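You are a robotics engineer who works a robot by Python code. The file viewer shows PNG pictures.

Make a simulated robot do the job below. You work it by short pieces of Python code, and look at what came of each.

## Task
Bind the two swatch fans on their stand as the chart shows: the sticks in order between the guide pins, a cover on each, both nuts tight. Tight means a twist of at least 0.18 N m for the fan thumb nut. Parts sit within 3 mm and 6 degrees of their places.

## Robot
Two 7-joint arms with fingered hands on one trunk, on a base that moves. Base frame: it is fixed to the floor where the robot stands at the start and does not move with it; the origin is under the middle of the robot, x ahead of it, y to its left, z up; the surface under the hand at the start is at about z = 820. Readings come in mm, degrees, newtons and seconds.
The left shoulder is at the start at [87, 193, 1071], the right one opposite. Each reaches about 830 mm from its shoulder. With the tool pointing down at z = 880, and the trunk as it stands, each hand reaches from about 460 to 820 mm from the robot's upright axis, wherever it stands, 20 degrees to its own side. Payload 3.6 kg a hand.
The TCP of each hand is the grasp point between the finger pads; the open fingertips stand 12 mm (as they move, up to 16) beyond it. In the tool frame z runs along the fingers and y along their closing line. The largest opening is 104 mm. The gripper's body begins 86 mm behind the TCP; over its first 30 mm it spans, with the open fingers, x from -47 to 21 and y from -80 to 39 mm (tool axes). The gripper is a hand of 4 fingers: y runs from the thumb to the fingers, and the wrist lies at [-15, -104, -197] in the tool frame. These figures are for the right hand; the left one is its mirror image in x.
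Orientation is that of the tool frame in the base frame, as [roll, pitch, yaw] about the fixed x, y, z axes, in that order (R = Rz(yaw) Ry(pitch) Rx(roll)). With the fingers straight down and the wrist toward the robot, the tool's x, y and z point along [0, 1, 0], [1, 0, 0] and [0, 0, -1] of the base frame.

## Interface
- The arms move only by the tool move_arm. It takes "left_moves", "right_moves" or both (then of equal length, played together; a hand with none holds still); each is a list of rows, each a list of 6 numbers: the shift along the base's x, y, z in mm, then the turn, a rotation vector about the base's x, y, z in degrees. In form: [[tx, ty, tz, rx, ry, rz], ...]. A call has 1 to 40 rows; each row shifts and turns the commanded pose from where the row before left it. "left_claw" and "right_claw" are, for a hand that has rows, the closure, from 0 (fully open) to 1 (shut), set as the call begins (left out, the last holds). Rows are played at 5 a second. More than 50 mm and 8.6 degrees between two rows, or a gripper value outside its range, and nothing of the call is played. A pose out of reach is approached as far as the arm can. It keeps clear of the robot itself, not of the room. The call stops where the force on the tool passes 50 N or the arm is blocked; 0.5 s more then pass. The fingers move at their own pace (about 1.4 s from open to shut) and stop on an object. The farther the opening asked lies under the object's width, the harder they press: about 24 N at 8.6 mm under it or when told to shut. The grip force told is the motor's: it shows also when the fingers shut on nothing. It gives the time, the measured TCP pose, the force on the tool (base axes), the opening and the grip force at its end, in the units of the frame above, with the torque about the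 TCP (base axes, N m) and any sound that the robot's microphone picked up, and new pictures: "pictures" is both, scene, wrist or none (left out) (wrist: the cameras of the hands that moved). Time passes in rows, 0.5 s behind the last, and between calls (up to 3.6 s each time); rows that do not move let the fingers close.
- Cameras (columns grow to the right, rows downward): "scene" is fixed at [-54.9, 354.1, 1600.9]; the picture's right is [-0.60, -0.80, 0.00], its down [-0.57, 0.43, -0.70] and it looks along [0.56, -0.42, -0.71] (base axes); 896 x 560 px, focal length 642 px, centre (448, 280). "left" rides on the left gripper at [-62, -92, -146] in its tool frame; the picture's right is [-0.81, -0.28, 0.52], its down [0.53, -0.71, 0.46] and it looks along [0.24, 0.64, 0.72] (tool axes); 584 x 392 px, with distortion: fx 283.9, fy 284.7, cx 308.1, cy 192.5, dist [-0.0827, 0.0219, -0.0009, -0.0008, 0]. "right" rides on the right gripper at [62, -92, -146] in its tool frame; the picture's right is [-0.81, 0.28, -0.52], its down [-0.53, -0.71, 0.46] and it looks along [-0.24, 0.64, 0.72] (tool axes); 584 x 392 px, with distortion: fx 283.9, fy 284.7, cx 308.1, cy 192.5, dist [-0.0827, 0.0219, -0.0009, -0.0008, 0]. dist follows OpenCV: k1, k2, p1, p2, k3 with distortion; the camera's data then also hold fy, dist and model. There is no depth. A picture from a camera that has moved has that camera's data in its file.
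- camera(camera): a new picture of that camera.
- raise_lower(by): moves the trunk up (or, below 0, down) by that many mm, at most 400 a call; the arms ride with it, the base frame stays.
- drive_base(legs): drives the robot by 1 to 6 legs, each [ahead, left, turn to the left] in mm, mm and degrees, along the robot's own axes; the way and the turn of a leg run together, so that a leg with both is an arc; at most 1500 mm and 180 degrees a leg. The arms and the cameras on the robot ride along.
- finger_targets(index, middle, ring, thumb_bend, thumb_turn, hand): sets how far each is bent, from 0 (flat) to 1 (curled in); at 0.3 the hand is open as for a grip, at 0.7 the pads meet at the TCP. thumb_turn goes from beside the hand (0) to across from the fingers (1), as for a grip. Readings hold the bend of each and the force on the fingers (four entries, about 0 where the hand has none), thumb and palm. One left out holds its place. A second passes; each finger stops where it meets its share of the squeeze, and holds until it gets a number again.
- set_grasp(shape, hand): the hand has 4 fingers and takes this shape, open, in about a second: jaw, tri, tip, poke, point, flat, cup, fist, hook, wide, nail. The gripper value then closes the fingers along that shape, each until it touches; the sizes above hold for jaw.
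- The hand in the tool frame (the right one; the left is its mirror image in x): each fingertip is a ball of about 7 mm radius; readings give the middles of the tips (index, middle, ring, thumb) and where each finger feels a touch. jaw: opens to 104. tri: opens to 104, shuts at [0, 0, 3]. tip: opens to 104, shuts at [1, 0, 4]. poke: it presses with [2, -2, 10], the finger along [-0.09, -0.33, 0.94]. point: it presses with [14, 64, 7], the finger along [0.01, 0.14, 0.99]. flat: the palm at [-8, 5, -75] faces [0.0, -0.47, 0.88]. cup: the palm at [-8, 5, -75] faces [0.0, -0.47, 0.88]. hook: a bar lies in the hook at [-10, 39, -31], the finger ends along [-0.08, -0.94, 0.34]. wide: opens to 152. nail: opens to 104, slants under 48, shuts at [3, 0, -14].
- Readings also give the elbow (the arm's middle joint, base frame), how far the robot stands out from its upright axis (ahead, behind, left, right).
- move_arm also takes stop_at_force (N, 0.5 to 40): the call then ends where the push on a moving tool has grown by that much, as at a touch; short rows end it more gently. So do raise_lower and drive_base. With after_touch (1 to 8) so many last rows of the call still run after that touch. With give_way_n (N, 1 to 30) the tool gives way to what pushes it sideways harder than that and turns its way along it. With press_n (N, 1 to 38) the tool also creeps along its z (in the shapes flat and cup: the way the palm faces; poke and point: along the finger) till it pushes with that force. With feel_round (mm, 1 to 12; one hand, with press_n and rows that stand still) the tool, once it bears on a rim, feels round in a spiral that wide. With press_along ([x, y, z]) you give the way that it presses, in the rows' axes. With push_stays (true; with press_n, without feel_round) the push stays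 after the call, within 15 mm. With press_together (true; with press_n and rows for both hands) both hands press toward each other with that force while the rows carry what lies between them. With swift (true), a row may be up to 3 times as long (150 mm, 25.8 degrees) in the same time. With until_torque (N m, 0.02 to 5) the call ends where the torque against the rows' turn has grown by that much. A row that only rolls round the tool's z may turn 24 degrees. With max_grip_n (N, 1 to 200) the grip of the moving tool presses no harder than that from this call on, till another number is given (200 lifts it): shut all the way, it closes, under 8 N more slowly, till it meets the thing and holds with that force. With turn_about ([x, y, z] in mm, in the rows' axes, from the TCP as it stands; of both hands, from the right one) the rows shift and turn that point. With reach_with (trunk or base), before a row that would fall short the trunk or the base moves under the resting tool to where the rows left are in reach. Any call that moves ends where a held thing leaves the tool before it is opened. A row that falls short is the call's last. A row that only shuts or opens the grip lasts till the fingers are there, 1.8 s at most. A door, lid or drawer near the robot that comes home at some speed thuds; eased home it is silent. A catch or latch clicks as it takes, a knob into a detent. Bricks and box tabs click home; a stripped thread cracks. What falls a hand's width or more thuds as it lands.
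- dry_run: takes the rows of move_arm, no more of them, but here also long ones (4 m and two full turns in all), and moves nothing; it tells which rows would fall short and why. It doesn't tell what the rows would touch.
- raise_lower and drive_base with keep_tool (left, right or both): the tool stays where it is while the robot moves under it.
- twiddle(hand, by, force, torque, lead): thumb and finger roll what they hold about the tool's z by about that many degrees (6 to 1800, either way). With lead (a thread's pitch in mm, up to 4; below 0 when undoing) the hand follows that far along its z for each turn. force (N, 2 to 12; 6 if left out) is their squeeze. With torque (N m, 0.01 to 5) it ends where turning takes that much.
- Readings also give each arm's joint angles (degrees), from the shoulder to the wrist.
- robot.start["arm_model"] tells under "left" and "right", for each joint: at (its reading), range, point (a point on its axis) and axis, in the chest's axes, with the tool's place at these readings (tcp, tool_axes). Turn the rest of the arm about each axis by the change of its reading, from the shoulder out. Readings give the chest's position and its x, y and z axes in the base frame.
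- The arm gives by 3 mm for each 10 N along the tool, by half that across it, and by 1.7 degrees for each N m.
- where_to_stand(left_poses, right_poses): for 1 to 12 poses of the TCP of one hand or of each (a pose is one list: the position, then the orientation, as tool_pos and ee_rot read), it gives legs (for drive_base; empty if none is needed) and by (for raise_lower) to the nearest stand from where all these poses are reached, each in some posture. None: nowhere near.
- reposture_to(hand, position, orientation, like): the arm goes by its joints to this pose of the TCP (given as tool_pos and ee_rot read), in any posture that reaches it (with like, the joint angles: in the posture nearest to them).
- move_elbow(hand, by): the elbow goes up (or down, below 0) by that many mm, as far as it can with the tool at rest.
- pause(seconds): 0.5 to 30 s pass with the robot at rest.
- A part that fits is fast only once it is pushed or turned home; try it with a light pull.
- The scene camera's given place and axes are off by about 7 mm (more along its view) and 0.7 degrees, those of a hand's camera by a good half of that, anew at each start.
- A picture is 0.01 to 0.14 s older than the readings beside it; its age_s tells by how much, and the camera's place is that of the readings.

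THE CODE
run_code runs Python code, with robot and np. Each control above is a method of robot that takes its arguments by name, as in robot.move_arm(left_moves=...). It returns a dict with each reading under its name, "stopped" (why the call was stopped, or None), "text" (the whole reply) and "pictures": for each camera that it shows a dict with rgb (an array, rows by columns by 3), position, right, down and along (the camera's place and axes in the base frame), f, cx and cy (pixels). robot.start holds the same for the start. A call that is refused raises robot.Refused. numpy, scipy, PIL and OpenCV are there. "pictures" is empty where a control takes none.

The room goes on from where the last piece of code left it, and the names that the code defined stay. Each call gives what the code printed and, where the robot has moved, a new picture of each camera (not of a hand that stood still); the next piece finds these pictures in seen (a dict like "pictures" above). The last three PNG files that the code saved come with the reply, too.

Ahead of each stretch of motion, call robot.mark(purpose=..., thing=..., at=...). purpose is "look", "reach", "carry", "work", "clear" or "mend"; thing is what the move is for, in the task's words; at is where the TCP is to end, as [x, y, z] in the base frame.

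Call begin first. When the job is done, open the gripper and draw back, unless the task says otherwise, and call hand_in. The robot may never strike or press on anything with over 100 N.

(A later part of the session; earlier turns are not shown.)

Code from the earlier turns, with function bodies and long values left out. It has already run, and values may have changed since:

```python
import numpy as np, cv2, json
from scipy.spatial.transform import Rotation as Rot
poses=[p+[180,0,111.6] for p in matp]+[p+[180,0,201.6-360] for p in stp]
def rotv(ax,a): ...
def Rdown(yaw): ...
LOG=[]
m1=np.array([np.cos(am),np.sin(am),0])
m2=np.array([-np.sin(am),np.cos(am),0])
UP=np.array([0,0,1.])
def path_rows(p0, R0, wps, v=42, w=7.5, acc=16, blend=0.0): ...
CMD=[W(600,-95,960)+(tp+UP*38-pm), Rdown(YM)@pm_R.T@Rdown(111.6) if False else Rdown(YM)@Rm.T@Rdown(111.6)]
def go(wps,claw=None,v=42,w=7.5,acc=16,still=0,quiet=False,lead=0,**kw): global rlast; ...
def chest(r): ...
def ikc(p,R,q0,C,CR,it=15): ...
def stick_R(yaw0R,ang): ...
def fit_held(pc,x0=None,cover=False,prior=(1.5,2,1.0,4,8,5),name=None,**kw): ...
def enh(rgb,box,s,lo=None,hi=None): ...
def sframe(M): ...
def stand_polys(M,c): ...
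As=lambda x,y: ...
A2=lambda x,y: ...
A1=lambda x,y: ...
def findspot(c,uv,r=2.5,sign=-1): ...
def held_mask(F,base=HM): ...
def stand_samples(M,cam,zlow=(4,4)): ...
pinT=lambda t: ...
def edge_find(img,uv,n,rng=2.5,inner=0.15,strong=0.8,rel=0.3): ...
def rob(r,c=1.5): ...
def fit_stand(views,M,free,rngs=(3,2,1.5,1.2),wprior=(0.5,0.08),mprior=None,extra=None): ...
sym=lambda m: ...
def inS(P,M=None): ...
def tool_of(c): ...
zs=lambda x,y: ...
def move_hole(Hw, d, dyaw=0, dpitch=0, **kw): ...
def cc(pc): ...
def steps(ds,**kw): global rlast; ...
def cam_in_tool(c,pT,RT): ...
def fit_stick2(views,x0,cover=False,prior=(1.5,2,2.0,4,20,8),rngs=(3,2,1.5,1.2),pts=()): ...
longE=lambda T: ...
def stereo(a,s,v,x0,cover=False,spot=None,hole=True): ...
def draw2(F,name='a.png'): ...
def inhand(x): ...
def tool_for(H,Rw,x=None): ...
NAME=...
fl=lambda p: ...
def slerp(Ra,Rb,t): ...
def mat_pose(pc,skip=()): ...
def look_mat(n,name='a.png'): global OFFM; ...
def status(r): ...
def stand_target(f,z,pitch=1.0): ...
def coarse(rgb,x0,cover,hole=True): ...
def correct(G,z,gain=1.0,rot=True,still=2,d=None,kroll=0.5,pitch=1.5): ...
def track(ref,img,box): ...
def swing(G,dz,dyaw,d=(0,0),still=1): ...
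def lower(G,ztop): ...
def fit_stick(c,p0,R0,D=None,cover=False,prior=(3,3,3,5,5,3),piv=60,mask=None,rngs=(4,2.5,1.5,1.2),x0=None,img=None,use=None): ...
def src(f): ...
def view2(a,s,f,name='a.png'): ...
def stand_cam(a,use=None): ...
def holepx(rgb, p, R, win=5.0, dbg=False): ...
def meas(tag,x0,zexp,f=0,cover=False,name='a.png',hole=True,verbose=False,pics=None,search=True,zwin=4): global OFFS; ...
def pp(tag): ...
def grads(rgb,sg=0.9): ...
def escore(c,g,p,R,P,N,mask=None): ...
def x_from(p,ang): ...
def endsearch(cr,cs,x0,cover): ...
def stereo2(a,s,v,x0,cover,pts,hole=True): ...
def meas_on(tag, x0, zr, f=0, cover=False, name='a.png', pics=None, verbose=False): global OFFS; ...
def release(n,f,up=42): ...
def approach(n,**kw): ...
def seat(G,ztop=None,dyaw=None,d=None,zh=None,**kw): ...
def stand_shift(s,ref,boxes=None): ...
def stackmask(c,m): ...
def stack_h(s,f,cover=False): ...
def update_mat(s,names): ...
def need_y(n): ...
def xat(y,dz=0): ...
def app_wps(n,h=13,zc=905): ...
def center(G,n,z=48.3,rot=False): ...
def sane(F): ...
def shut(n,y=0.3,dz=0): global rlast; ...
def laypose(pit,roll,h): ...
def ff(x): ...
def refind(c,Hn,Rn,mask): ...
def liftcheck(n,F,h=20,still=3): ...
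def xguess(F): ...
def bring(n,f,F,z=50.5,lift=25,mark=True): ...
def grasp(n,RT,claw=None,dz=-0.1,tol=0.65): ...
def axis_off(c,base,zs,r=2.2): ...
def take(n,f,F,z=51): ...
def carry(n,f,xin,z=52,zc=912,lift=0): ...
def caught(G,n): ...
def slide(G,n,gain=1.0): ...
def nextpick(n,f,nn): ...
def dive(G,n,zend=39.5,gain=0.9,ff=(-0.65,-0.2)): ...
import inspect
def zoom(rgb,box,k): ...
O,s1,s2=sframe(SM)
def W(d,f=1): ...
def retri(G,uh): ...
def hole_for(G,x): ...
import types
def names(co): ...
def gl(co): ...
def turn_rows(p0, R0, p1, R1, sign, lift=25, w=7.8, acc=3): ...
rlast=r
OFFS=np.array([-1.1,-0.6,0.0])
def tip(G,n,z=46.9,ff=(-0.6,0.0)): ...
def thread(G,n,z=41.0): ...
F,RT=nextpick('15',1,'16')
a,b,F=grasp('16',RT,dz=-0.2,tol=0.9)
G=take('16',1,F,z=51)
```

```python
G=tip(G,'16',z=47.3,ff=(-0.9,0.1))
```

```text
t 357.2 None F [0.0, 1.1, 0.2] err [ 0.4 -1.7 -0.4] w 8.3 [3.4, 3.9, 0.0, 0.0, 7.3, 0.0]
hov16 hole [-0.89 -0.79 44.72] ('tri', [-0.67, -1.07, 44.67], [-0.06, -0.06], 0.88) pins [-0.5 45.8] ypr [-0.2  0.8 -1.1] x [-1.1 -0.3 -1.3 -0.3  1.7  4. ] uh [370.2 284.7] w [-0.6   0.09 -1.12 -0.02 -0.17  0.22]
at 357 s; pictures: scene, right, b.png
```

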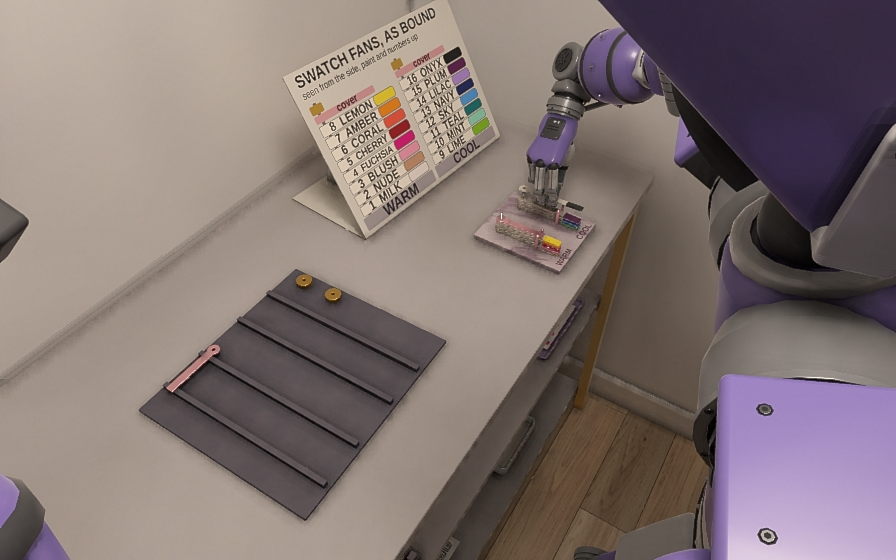

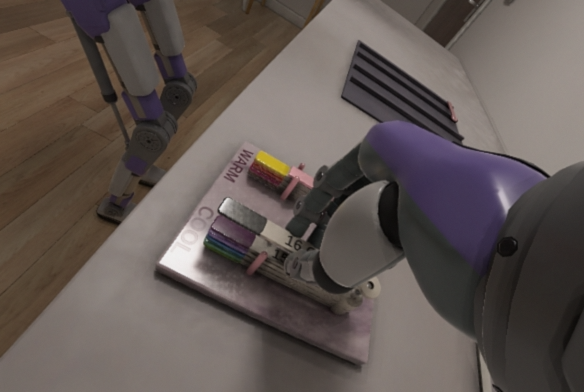

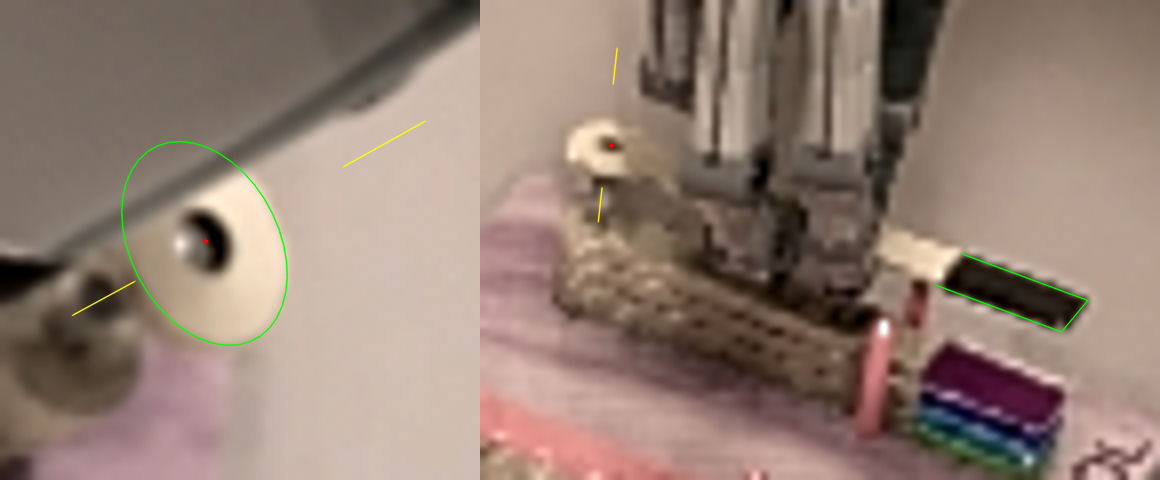

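```python
G=meas_on('thr16',G['x'],(41,47),1,pics=(G['a'],G['s']),name='b.png'); a,s=seat(G,ztop=28.5)
```

```text
thr16 z 43.75 hole [-0.88 -0.35 44.39] pins [-0.5 45.6] ypr [ 0.1  0.9 -1.9] x [-1.1 -0.5 -1.4 -0.   1.5  3.1] uh [370.1 284.3] w [-0.59  0.14 -1.2  -0.02 -0.17  0.23]
t 358.9 None q [51.2, 71.8, -58.9, 34.5, 134.8, -91.8, -125.1] F [0.7, -1.2, 0.0] w 9.6 [3.8, 4.8, 0.1, 0.1, 9.3, 0.0] err [ 0.2 -0.7 -0.4]
  dyaw -0.24 dz 16.8 [[9.2, 10.0, 3.5], [-7.9, 10.3, 2.8], [-25.4, -5.5, -64.7], [-0.3, -11.1, 1.8]] [[9.1, 5.6, 3.4], [-7.7, 4.7, 3.2], None, [-0.9, -7.8, 3.4]]
at 359 s; pictures: scene, right, b.png, a.png
```

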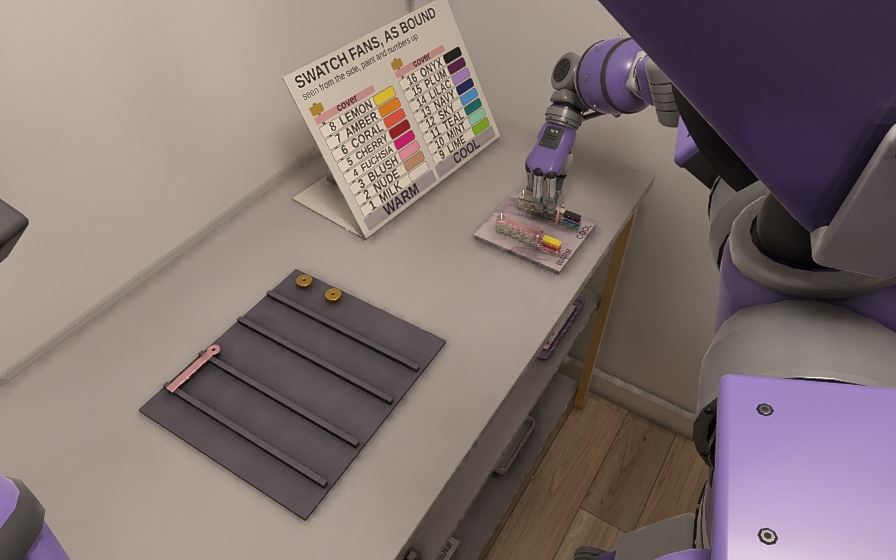

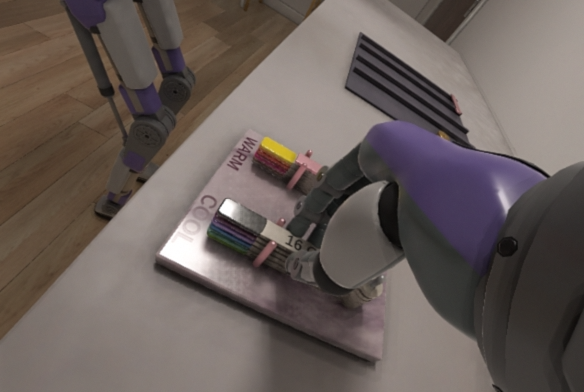

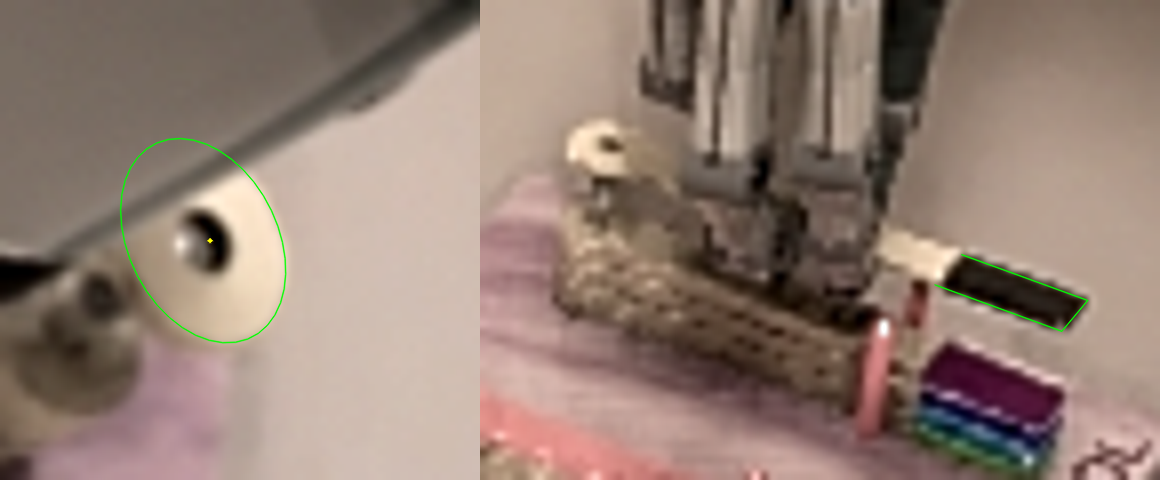

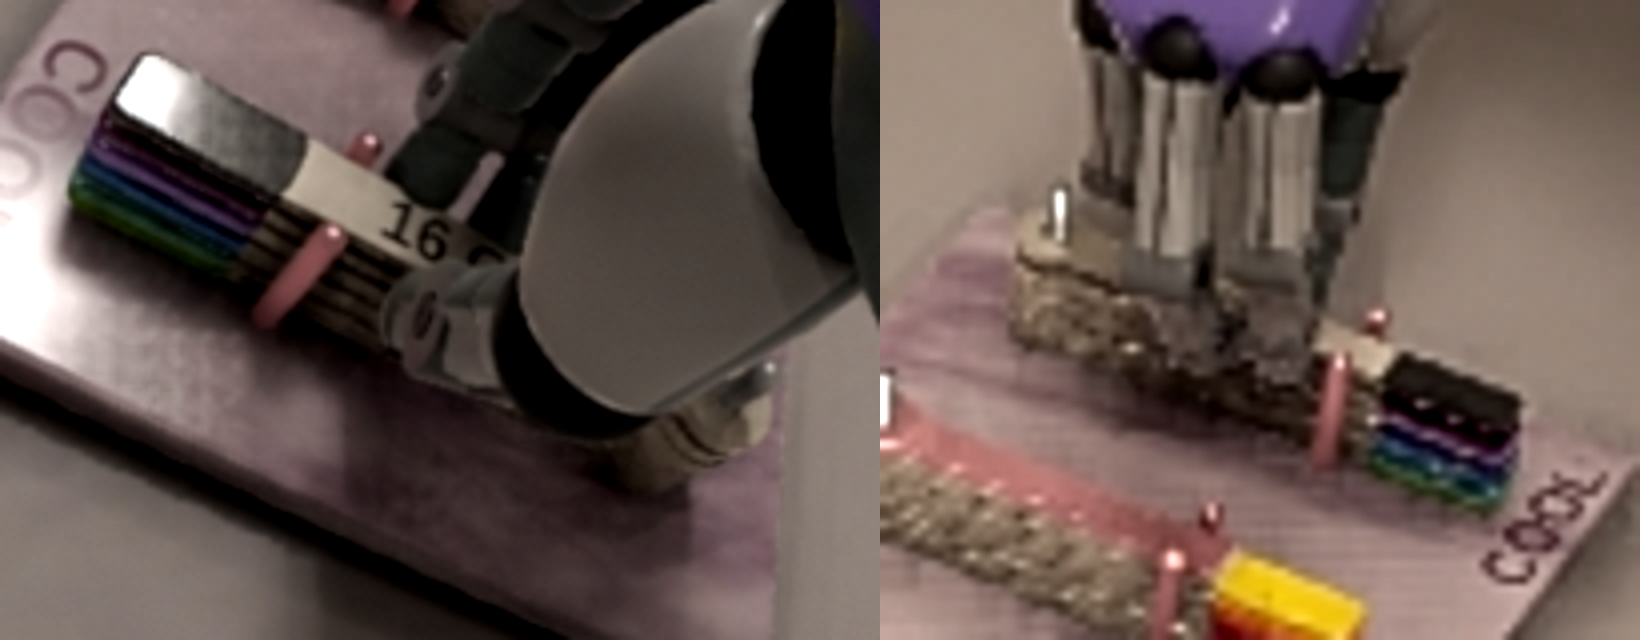

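```python
sv=[CMD[0].copy(),CMD[1].copy()]; CMD[0]=CMD[0]+UP*36
pC,wpsC=app_wps('cL'); CMD[0]=sv[0]
rowsC=[[0,0,36,0,0,0]]+path_rows(CMD[0]+UP*36,CMD[1],wpsC)+[[0,0,-13,0,0,0]]
print(np.round(pC,1),len(rowsC)); print(robot.dry_run(right_moves=rowsC)['text'])
```

```text
[611.7 330.4 839.3] 21
right hand would fall short: row 21 (row 21: the arm is stretched; short by 10.0 mm and 0.0 degrees; the last pose is in reach with the trunk moved by -100.0 mm; with reach_with the robot looks for a place from which the rows are in reach)
right fingertips at the last pose, as now bent (base frame): [[617.0, 342.0, 837.0], [624.0, 326.0, 836.0], [615.0, 300.0, 903.0], [601.0, 324.0, 837.0]]
at 359 s; pictures: scene
```

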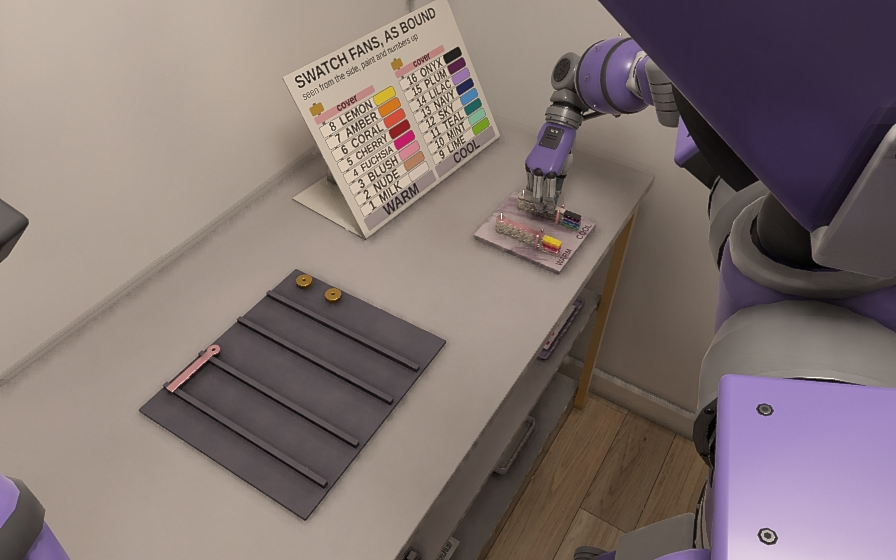

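```python
am=robot.start['arm_model']['right']
print([ (j.get('range')) for j in (am['joints'] if 'joints' in am else am)] if isinstance(am,(list,dict)) else am)
def p6(p,R): return [float(v) for v in p]+[float(v) for v in Rot.from_matrix(R).as_euler('xyz',degrees=True)]
RC=wpsC[-1][1]
N1=677*m1-157*m2*np.sign(m2[1]); N2=617*m1-158*m2*np.sign(m2[1]); print(m1,m2,N1,N2)
poses=[p6(pC+8*m1,RC),p6(CMD[0],CMD[1]),p6(W([0,0,36],0),Rdown(170)),p6(W([0,0,36],1),Rdown(170))]
print(robot.where_to_stand(right_poses=poses)['text'])
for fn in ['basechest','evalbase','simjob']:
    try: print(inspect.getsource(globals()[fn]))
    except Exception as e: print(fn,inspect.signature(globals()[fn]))
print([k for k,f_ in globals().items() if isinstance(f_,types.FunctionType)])
```

```text
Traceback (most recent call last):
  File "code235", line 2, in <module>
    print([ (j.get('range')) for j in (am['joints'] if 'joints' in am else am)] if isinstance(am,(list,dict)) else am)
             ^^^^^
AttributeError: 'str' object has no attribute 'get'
at 359 s; pictures: none, as the robot has not moved
```

```python
print(am)
def p6(p,R): return [float(v) for v in p]+[float(v) for v in Rot.from_matrix(R).as_euler('xyz',degrees=True)]
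RC=wpsC[-1][1]
print(m1,m2)
poses=[p6(pC+8*m1,RC),p6(CMD[0],CMD[1]),p6(W([0,0,36],0),Rdown(170)),p6(W([0,0,36],1),Rdown(170))]
print(robot.where_to_stand(right_poses=poses)['text'])
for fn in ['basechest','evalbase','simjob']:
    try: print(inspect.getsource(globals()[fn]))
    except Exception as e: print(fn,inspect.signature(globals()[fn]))
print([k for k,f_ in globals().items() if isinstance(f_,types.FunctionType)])
```

```text
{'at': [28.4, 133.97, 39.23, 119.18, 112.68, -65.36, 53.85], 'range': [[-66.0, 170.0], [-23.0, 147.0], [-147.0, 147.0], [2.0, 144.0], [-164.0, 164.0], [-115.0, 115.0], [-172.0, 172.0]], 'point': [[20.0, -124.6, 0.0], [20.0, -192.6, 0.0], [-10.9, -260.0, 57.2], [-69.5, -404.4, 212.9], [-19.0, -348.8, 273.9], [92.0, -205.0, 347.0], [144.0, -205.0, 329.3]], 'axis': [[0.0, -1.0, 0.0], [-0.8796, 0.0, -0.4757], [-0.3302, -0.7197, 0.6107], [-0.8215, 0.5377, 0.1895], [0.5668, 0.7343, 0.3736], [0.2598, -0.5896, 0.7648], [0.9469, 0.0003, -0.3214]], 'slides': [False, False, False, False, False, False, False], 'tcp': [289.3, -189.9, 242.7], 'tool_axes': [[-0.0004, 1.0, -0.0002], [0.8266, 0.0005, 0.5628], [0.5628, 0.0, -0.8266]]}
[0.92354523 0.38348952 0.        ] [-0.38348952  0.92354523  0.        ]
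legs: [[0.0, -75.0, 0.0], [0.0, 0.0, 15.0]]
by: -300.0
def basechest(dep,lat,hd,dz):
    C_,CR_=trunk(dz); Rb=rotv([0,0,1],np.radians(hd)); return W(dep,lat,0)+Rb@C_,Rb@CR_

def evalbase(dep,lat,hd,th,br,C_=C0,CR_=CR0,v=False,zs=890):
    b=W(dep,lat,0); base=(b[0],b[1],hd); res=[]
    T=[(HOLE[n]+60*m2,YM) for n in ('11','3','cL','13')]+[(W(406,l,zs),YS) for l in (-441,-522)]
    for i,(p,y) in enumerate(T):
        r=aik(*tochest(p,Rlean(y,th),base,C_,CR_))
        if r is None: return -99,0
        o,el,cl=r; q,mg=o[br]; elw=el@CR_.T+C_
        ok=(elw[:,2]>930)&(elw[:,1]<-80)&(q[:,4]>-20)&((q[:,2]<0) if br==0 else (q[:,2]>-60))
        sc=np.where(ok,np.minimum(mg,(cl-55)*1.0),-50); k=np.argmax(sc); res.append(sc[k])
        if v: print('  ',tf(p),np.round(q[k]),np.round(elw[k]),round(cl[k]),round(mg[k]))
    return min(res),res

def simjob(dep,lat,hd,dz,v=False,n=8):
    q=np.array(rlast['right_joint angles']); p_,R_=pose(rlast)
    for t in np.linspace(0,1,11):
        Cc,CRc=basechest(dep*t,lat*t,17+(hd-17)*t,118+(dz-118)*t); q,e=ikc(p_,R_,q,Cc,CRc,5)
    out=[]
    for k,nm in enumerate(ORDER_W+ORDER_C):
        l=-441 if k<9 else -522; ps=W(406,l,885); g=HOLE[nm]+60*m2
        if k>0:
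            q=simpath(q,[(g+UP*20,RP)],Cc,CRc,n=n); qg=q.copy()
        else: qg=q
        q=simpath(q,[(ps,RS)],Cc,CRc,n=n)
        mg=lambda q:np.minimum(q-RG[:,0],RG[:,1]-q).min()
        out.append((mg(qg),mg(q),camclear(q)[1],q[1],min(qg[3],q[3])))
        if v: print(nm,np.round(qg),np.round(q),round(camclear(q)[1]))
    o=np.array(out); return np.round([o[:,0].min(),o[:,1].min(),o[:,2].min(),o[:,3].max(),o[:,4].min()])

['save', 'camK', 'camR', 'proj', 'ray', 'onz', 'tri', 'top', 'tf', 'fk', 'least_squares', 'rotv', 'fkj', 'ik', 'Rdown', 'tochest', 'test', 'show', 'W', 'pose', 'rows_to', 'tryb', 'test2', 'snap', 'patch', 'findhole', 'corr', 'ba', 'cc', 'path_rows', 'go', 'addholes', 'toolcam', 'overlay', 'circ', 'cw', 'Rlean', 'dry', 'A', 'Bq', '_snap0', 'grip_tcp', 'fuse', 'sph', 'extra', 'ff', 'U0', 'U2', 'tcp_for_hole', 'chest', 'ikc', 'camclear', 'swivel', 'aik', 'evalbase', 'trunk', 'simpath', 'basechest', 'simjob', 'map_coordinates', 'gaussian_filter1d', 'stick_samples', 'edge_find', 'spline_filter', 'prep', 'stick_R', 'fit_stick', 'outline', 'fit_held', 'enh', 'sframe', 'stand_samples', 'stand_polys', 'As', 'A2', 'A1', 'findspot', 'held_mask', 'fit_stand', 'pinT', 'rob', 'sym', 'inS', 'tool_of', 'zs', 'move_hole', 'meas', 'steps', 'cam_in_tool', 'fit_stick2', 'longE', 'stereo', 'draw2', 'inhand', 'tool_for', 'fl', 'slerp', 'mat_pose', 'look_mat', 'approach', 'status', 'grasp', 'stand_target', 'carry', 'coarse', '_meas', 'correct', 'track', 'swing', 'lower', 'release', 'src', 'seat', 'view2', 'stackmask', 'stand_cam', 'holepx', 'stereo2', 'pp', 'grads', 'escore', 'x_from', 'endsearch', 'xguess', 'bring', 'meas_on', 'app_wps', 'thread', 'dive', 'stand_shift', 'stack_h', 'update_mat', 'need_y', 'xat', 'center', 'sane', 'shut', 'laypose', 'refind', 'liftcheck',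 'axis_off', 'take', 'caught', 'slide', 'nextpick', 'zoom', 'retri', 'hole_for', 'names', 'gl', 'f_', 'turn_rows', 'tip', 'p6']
at 359 s; pictures: scene
```

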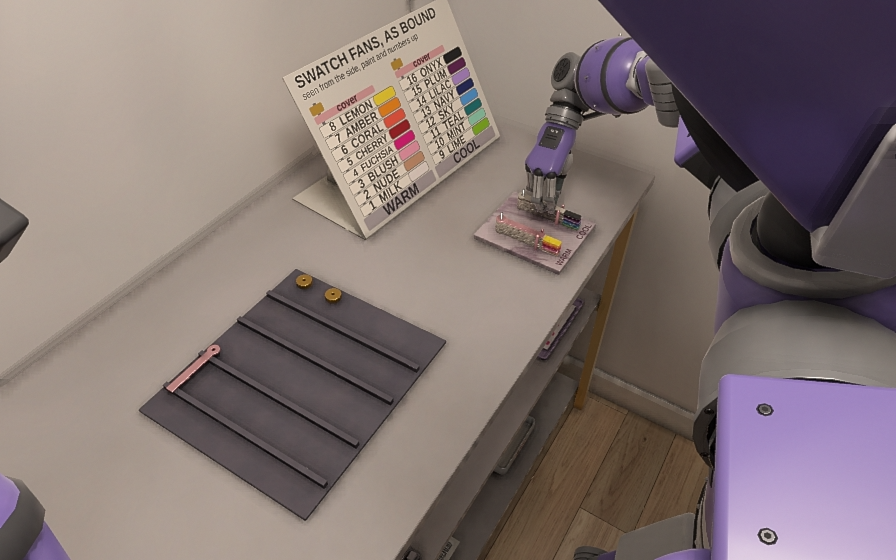

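```python
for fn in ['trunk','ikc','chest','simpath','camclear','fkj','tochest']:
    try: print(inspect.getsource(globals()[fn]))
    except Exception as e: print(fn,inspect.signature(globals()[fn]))
print(rlast['chest position'],rlast['chest axes'],rlast['trunk travel left (down, up)'])
print(robot.start.get('chest position'),robot.start.get('chest axes'),robot.start.get('trunk travel left (down, up)'))
seen_=set()
for L in LOG:
    r=L['r']; k=(round(r['chest position'][2]/8),)
    if k not in seen_: seen_.add(k); print(r['t'],r['chest position'],r['chest axes'][0],r['trunk travel left (down, up)'],r['robot x, y, heading'])
```

```text
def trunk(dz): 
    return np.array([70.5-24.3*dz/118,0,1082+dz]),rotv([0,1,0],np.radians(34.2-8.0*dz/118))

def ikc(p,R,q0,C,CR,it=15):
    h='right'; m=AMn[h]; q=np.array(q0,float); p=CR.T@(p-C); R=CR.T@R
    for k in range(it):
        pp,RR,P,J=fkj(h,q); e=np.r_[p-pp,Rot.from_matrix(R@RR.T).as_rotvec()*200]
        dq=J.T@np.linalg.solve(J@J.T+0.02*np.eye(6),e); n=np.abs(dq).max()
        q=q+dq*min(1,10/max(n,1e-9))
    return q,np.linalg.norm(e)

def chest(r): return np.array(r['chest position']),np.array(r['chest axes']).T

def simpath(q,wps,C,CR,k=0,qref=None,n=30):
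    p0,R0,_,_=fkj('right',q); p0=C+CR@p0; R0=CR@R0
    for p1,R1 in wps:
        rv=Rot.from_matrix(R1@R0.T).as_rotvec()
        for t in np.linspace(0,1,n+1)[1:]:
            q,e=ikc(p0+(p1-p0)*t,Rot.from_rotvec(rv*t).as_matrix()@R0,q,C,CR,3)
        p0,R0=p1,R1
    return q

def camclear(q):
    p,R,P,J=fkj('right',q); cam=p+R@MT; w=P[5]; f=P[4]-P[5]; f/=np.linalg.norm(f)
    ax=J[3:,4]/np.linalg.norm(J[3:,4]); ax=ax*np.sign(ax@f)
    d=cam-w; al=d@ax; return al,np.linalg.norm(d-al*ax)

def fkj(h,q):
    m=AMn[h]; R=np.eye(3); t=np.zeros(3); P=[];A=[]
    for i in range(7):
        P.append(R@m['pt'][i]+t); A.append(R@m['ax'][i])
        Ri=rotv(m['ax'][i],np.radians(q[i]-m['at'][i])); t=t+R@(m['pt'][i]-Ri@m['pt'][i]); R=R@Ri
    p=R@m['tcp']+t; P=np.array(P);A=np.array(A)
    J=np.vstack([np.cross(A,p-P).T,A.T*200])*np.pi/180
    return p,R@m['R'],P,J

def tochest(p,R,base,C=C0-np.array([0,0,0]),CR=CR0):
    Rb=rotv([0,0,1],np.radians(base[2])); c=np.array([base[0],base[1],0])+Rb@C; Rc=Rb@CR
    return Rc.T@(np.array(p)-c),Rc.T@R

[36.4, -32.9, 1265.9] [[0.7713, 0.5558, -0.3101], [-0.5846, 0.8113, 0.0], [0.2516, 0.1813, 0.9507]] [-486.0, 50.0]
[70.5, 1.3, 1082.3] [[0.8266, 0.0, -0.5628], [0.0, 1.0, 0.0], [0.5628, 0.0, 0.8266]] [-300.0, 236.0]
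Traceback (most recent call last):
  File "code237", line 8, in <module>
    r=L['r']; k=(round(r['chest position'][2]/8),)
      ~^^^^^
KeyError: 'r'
at 359 s; pictures: none, as the robot has not moved
```

```python
def chest_at(by):
    # chest pose after a change of trunk height, from the start pose and the present one
    t=(186+by)/186.; C1,CR1=chest(rlast); Rb=rotv(UP,np.radians(36.3)); b=np.array([16.3,-47.5,0])
    c1=Rb.T@(C1-b); c0=np.array([70.5,0,1082.3]); pit=34.25+(18.07-34.25)*t
    return b+Rb@(c0+(c1-c0)*t),Rb@rotv([0,1,0],np.radians(pit))
qn=np.array(rlast['right_joint angles']); q14=np.array([65.6,8.9,-61.5,66.0,9.8,-67.9,68.5])
for by in (0,-30,-50,-80,-110):
    C_,CR_=chest_at(by); qc,e=ikc(pC,RC,q14,C_,CR_,60); qs,e2=ikc(CMD[0],CMD[1],qn,C_,CR_,40)
    qw,e3=ikc(W([0,0,38],0),Rdown(170),qs,C_,CR_,60); qk,e4=ikc(W([0,0,38],1),Rdown(170),qs,C_,CR_,60)
    print(by,'cover',np.round(qc),round(e,1),'cool',np.round(qs),round(e2,1),'nutW',np.round(qw),'nutC',np.round(qk),round(e4,1))
```

```text
0 cover [ 84. -11. -62.   6.  25. -37.  51.] 5.8 cool [  50.   73.  -59.   36.  136.  -91. -125.] 0.0 nutW [ 39.  88. -58.  78. 146. -42. -91.] nutC [  40.   84.  -57.   57.  150.  -57. -102.] 0.0
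-30 cover [ 82.  -1. -57.  33.  18. -53.  55.] 0.0 cool [  49.   80.  -57.   46.  139.  -89. -122.] 0.0 nutW [ 41.  94. -58.  83. 147. -42. -90.] nutC [  42.   90.  -58.   63.  153.  -57. -101.] 0.0
-50 cover [ 83.   2. -57.  42.  18. -59.  56.] 0.0 cool [  49.   84.  -56.   51.  141.  -89. -120.] 0.0 nutW [ 43.  97. -57.  86. 149. -42. -89.] nutC [  44.   93.  -58.   66.  154.  -57. -100.] 0.0
-80 cover [ 85.   5. -55.  52.  18. -66.  56.] 0.0 cool [  49.   90.  -55.   56.  144.  -88. -119.] 0.0 nutW [ 45. 102. -56.  89. 152. -43. -89.] nutC [ 46.  98. -58.  70. 156. -57. -99.] 0.0
-110 cover [ 88.   7. -54.  59.  18. -72.  56.] 0.0 cool [  49.   95.  -53.   61.  147.  -89. -118.] 0.0 nutW [ 46. 107. -55.  92. 155. -44. -89.] nutC [ 48. 103. -58.  73. 159. -58. -99.] 0.0
at 359 s; pictures: none, as the robot has not moved
```

```python
a,s=release('16',1,up=36); print('stack',stack_h(s,1,False)[1:])
update_mat(s,['cL'])
pC,wpsC=app_wps('cL'); RC=wpsC[-1][1]; p0,R0_=CMD
mid=p0+(pC-p0)*0.5; mid[2]=915
robot.mark(purpose='reach',thing=NAME['cL'],at=fl(pC))
r=go([(mid,slerp(R0_,RC,0.5)),(pC+UP*68,RC)],quiet=True); status(r)
if r['stopped'] is None:
    r=robot.raise_lower(by=-50); rlast=r; CMD[0]=CMD[0]-UP*50; status(r); print(r['right_tool_pos'],r['right_ee_rot'],r['chest position'],r['left_tool_pos'])
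```

```text
t 360.7 None q [49.8, 78.4, -57.2, 44.2, 136.6, -90.8, -120.4] F [-0.1, 0.0, -0.3] w 14.4 [0.1, 0.1, 0.1, 0.0, 0.0, 0.1] err [-0.1 -0.2 -0.1]
stack (array([ -0.42, -78.36,  27.03]), array([-100.34,  -79.75,   23.41]))
cL shift [ 0.2 -0.1  0. ] yaw -0.3 along m1 692.0
t 365.0 None q [83.5, 1.4, -65.2, 37.6, 26.1, -56.7, 57.9] F [0.6, -0.7, -0.2] w 14.5 [0.0, 0.0, 0.0, 0.1, 0.0, 0.0] err [-2.9 -2.   0.8]
t 366.2 None q [77.6, -2.0, -34.3, 51.1, 1.3, -66.8, 45.7] F [0.4, -0.8, 0.0] w 14.5 [0.0, 0.1, 0.0, 0.1, 0.0, 0.1] err [-1.  -1.1  1.7]
[610.7, 329.3, 859.0] [177.6, -3.3, 112.5] [53.3, -20.4, 1213.5] [233.9, 494.7, 1222.3]
at 366 s; pictures: scene, right, left, c.png, a.png
```

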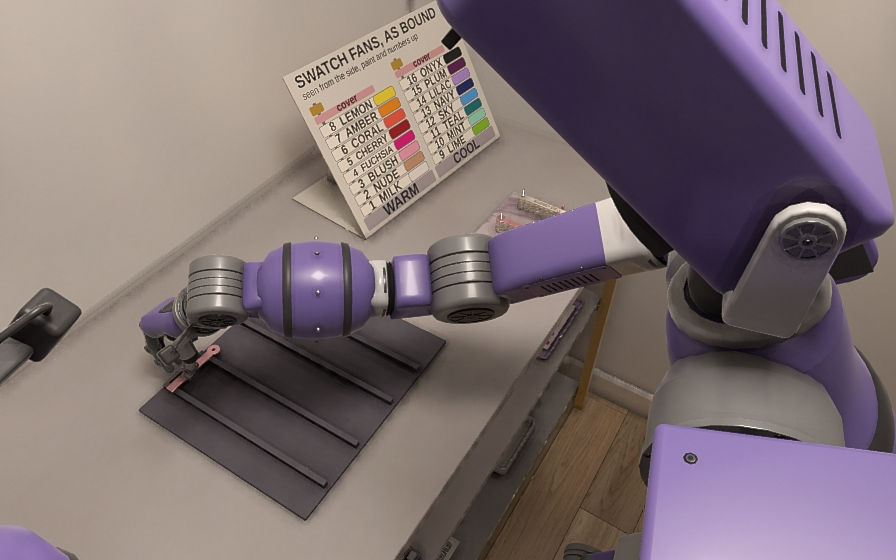

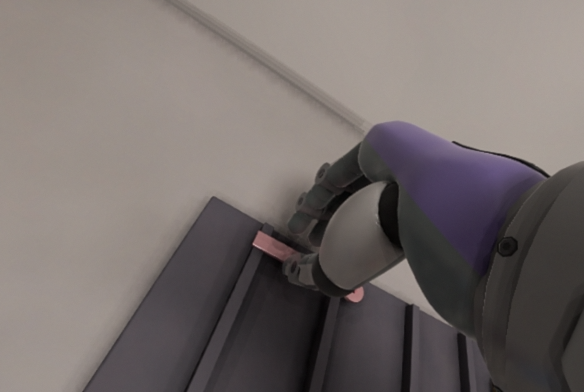

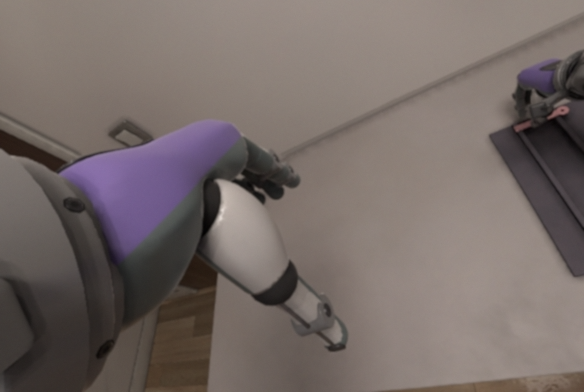

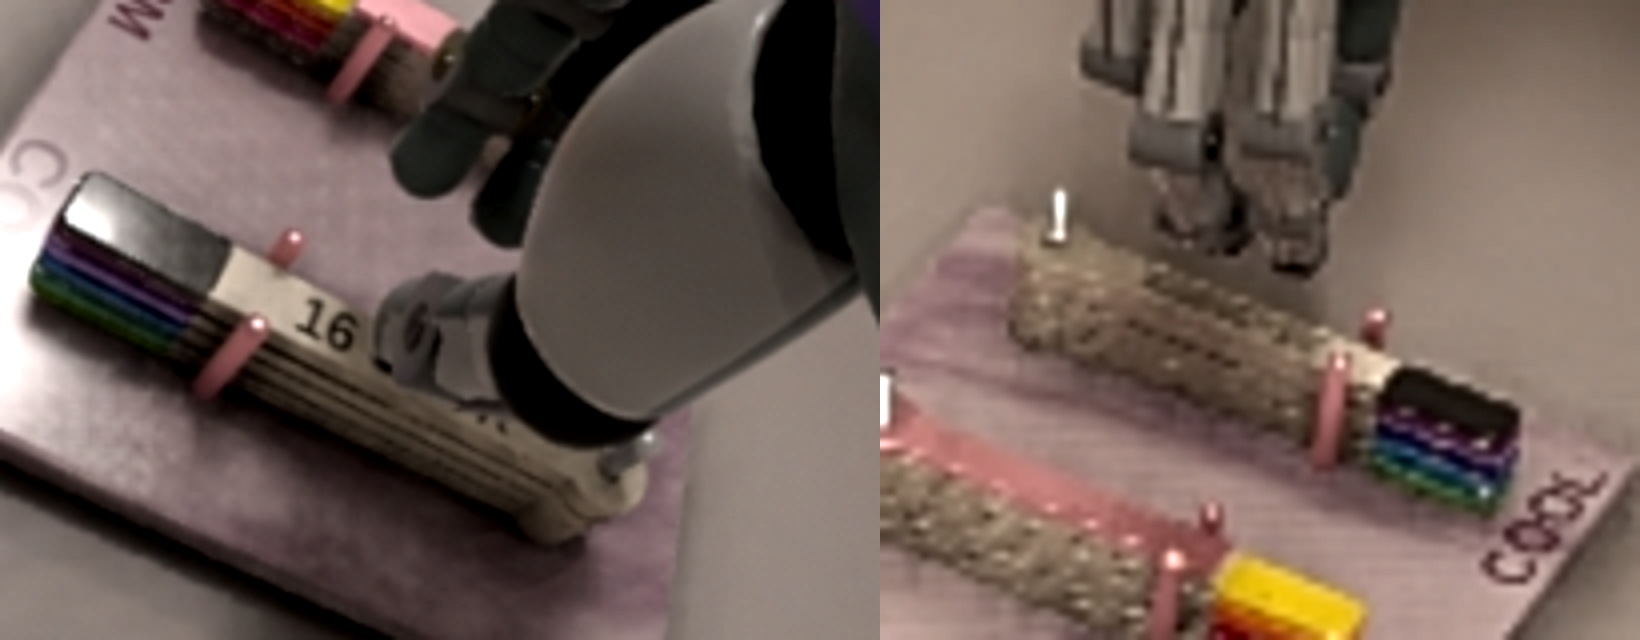

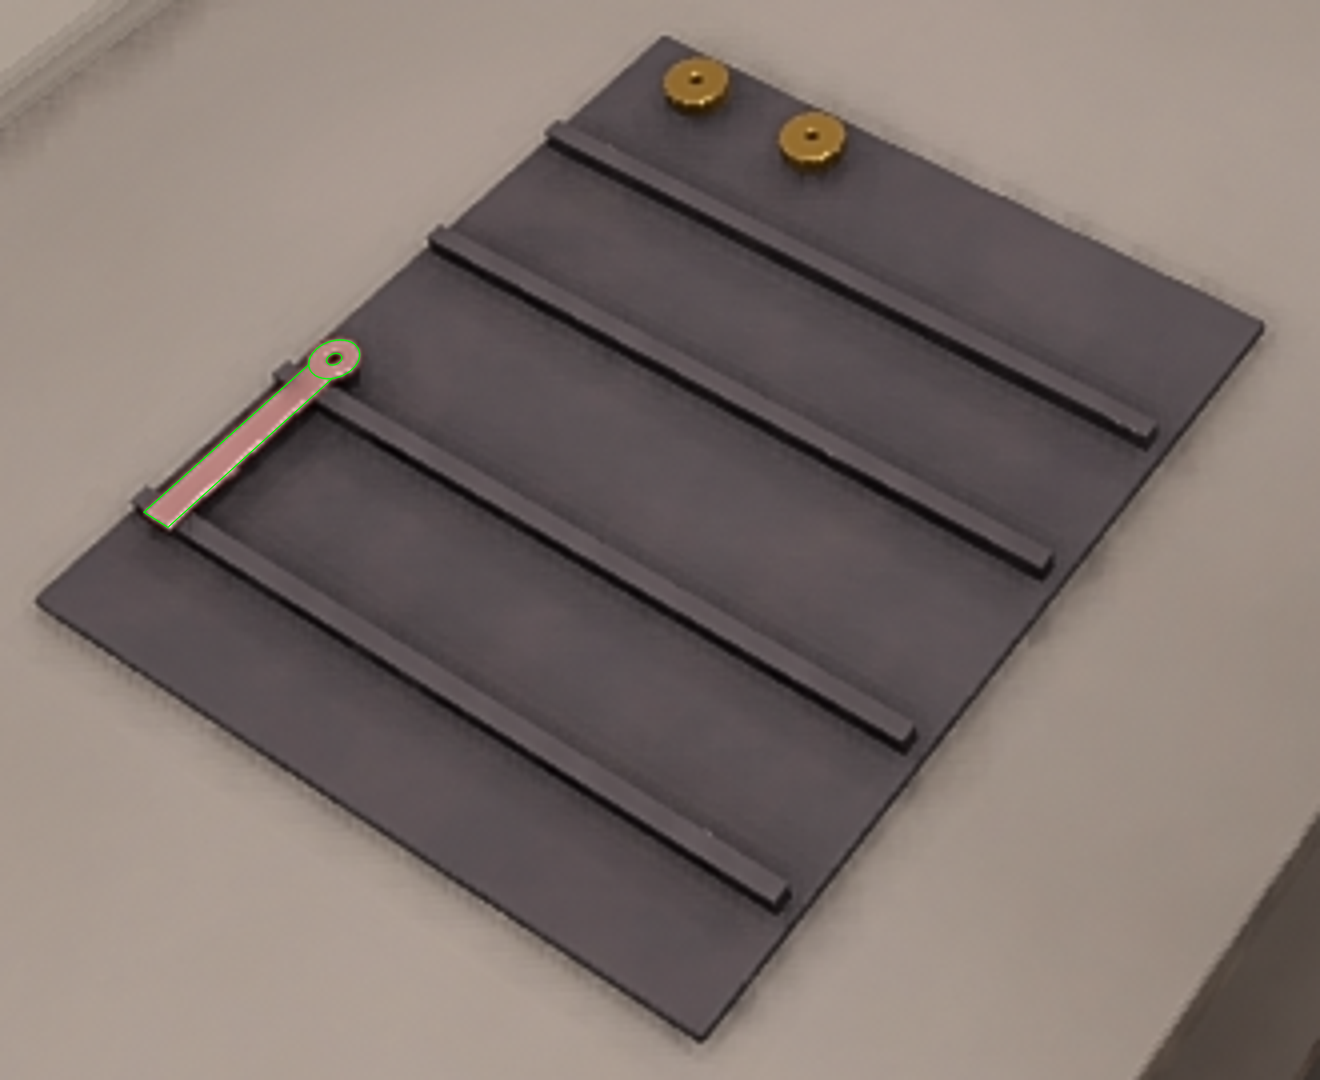

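```python
F,RT=look_mat('cL')
```

```text
look cL w [0. 0. 0. 0. 0. 0.] [] stick [1.83 0.83 0.01 0.02 0.01 0.  ] rms 0.34 off [-1.46 -0.89  2.19]
at 366 s; pictures: a.png
```

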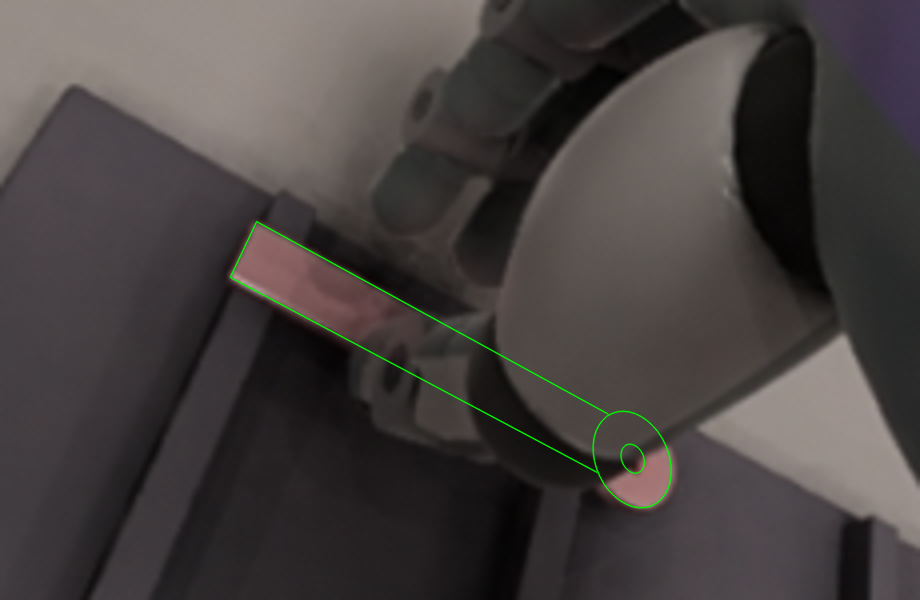

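```python
a,b,F=grasp('cL',RT,dz=-0.2,tol=0.8); print(sane(F))
```

```text
t 367.3 None q [78.4, -1.8, -37.9, 47.1, 3.1, -63.4, 47.4] F [-0.3, -0.4, -0.1] w 14.5 [0.1, 0.0, 0.0, 0.1, 0.1, 0.0] err [-0.2 -0.1  0.8]
need 0.3 None
  depth [-0.  -0.5  1.4 -0.2  0.1  1.5] 0.18 by pose 1.0 []
t 367.7 None q [78.4, -1.7, -37.8, 47.3, 3.1, -63.5, 47.4] F [-0.3, 1.3, 0.2] w 14.5 [0.0, 0.0, 0.0, 0.0, 0.0, 0.0] err [-0.5 -0.3 -0.3]
  depth [-0.2 -0.2  0.2 -0.1  0.1  1.6] 0.21 by pose -0.3 []
t 368.1 None q [78.4, -1.7, -37.8, 47.5, 3.1, -63.7, 47.3] F [0.6, -0.4, 0.2] w 14.5 [0.0, 0.0, 0.0, 0.0, 0.0, 0.1] err [-0.6 -0.1  0.7]
t 369.2 None q [78.4, -1.7, -37.8, 47.5, 3.1, -63.7, 47.3] F [0.1, 0.0, 0.9] w 9.4 [6.5, 5.6, 0.0, 0.0, 12.1, 0.0] err [-0.5 -0.3  0.5]
[[7.6, 11.0, 4.1], [-8.6, 11.0, 3.7], [-24.3, -7.1, -60.1], [-0.4, -10.2, 2.2]] [[8.1, 6.2, 3.3], [-9.0, 5.4, 2.8], None, [0.2, -5.9, 2.4]] 12.7
at [-0.4 -0.2 -1.  -0.   0.   1.9] grip [-0.5 -0.9 -0.4 -0.3 -0.3  3.5] [368.8 284.1]
True
at 369 s; pictures: scene, right, b.png
```

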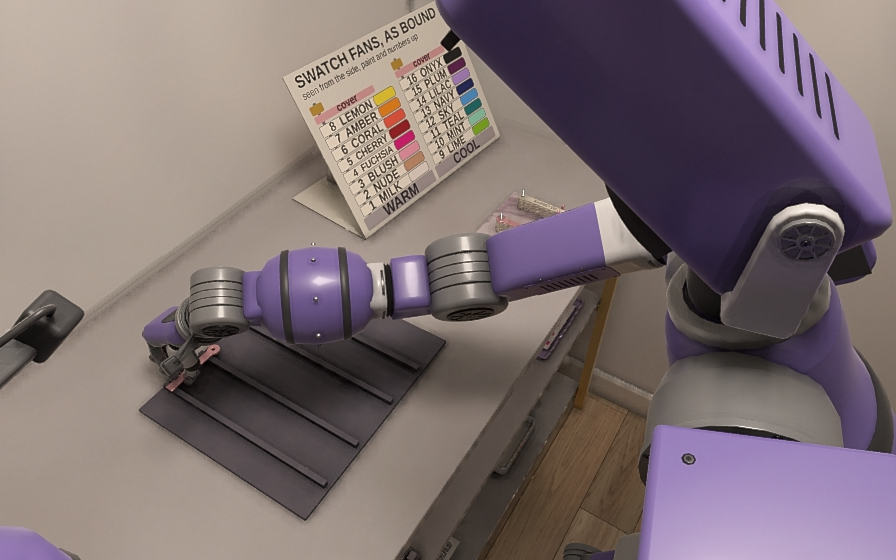

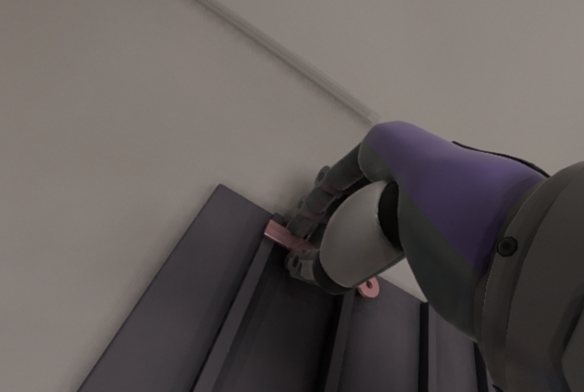

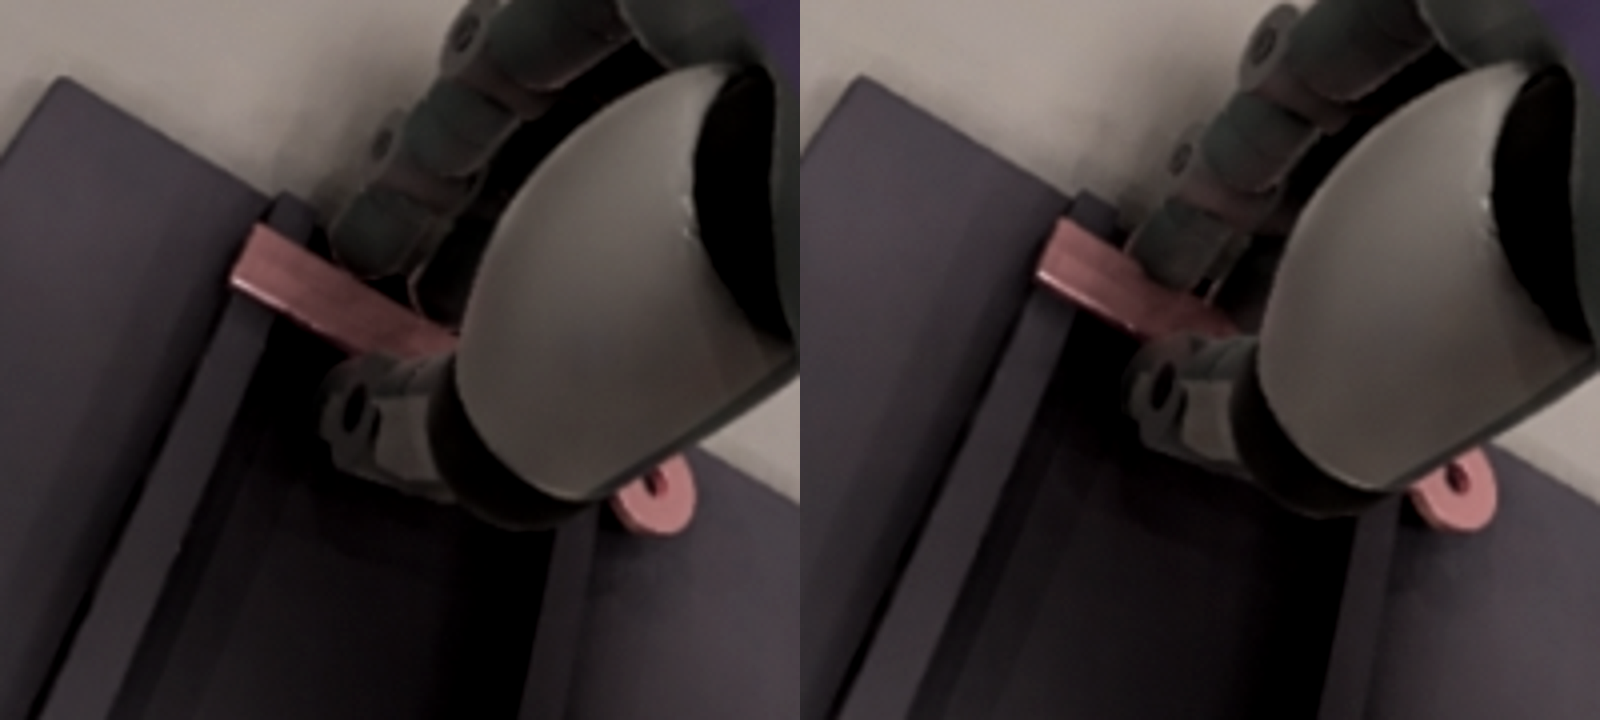

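```python
xin=xguess(F); H,Rw=stand_target(1,51); pS,RS_=tool_for(H,Rw,xin); pS=pS-OFFS; p0=CMD[0]+UP*20; R0_=CMD[1]
pre=pS+s2*22+UP*14; mid=(p0+pre)/2; mid[2]=912
rowsS=[[0,0,20,0,0,0]]+path_rows(p0,R0_,[(mid,slerp(R0_,RS_,.55)),(pS+s2*100+UP*27,slerp(R0_,RS_,.93)),(pre,RS_),(pS,RS_)],acc=13)+[[0,0,-22,0,0,0]]
tx=robot.dry_run(right_moves=rowsS)['text']; print(tx,OFFS)
if tx.startswith('every row'): G=take('cL',1,F,z=51)
```

```text
every row is in reach
right fingertips at the last pose, as now bent (base frame): [[564.0, -326.0, 861.0], [580.0, -320.0, 861.0], [608.0, -334.0, 921.0], [580.0, -344.0, 861.0]] [-0.64092868 -3.03836858 -1.25079101]
t 370.5 None q [78.6, -0.9, -37.2, 51.6, 3.7, -67.5, 46.5] F [0.3, 0.1, -0.6] w 9.3 [3.9, 4.2, 0.0, 0.0, 8.0, 0.1] err [-1.4 -2.4 -0.1]
[[9.4, 11.1, 4.2], [-8.1, 11.2, 4.1], [-24.9, -4.3, -65.4], [1.0, -10.8, 3.2]] [[8.7, 6.0, 2.7], [-9.2, 5.7, 3.0], None, [-0.4, -6.0, 2.8]]
lift [-0.1 -0.2  0.   1.  -1.7  3.7] [367.5 283.4] 0.19
t 375.0 None q [12.3, 70.1, 20.4, 57.6, 108.0, -103.5, -107.1] F [0.6, 0.7, 0.1] w 9.1 [3.9, 4.6, 0.1, 0.1, 8.4, 0.0] err [-0.2 -3.6  1.1]
[[9.4, 11.1, 4.2], [-9.0, 10.7, 3.5], [-24.9, -4.3, -65.4], [-1.1, -11.6, 3.1]] [[8.9, 6.0, 3.8], [-9.5, 5.5, 2.4], None, [-1.0, -6.0, 3.5]]
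hovcL hole [ 1.04  0.85 50.98] ('tri', [0.96, 1.55, 51.42], [0.23, 0.27], 0.52) pins [ 0.6 51.8] ypr [ 0.2  0.6 -1.4] x [-2.2 -2.  -3.5  1.2  0.   3.3] uh [368.7 282.7] w [-0.88  0.85 -1.51 -0.03 -0.19  0.22]
at 375 s; pictures: scene, right, c.png, a.png
```

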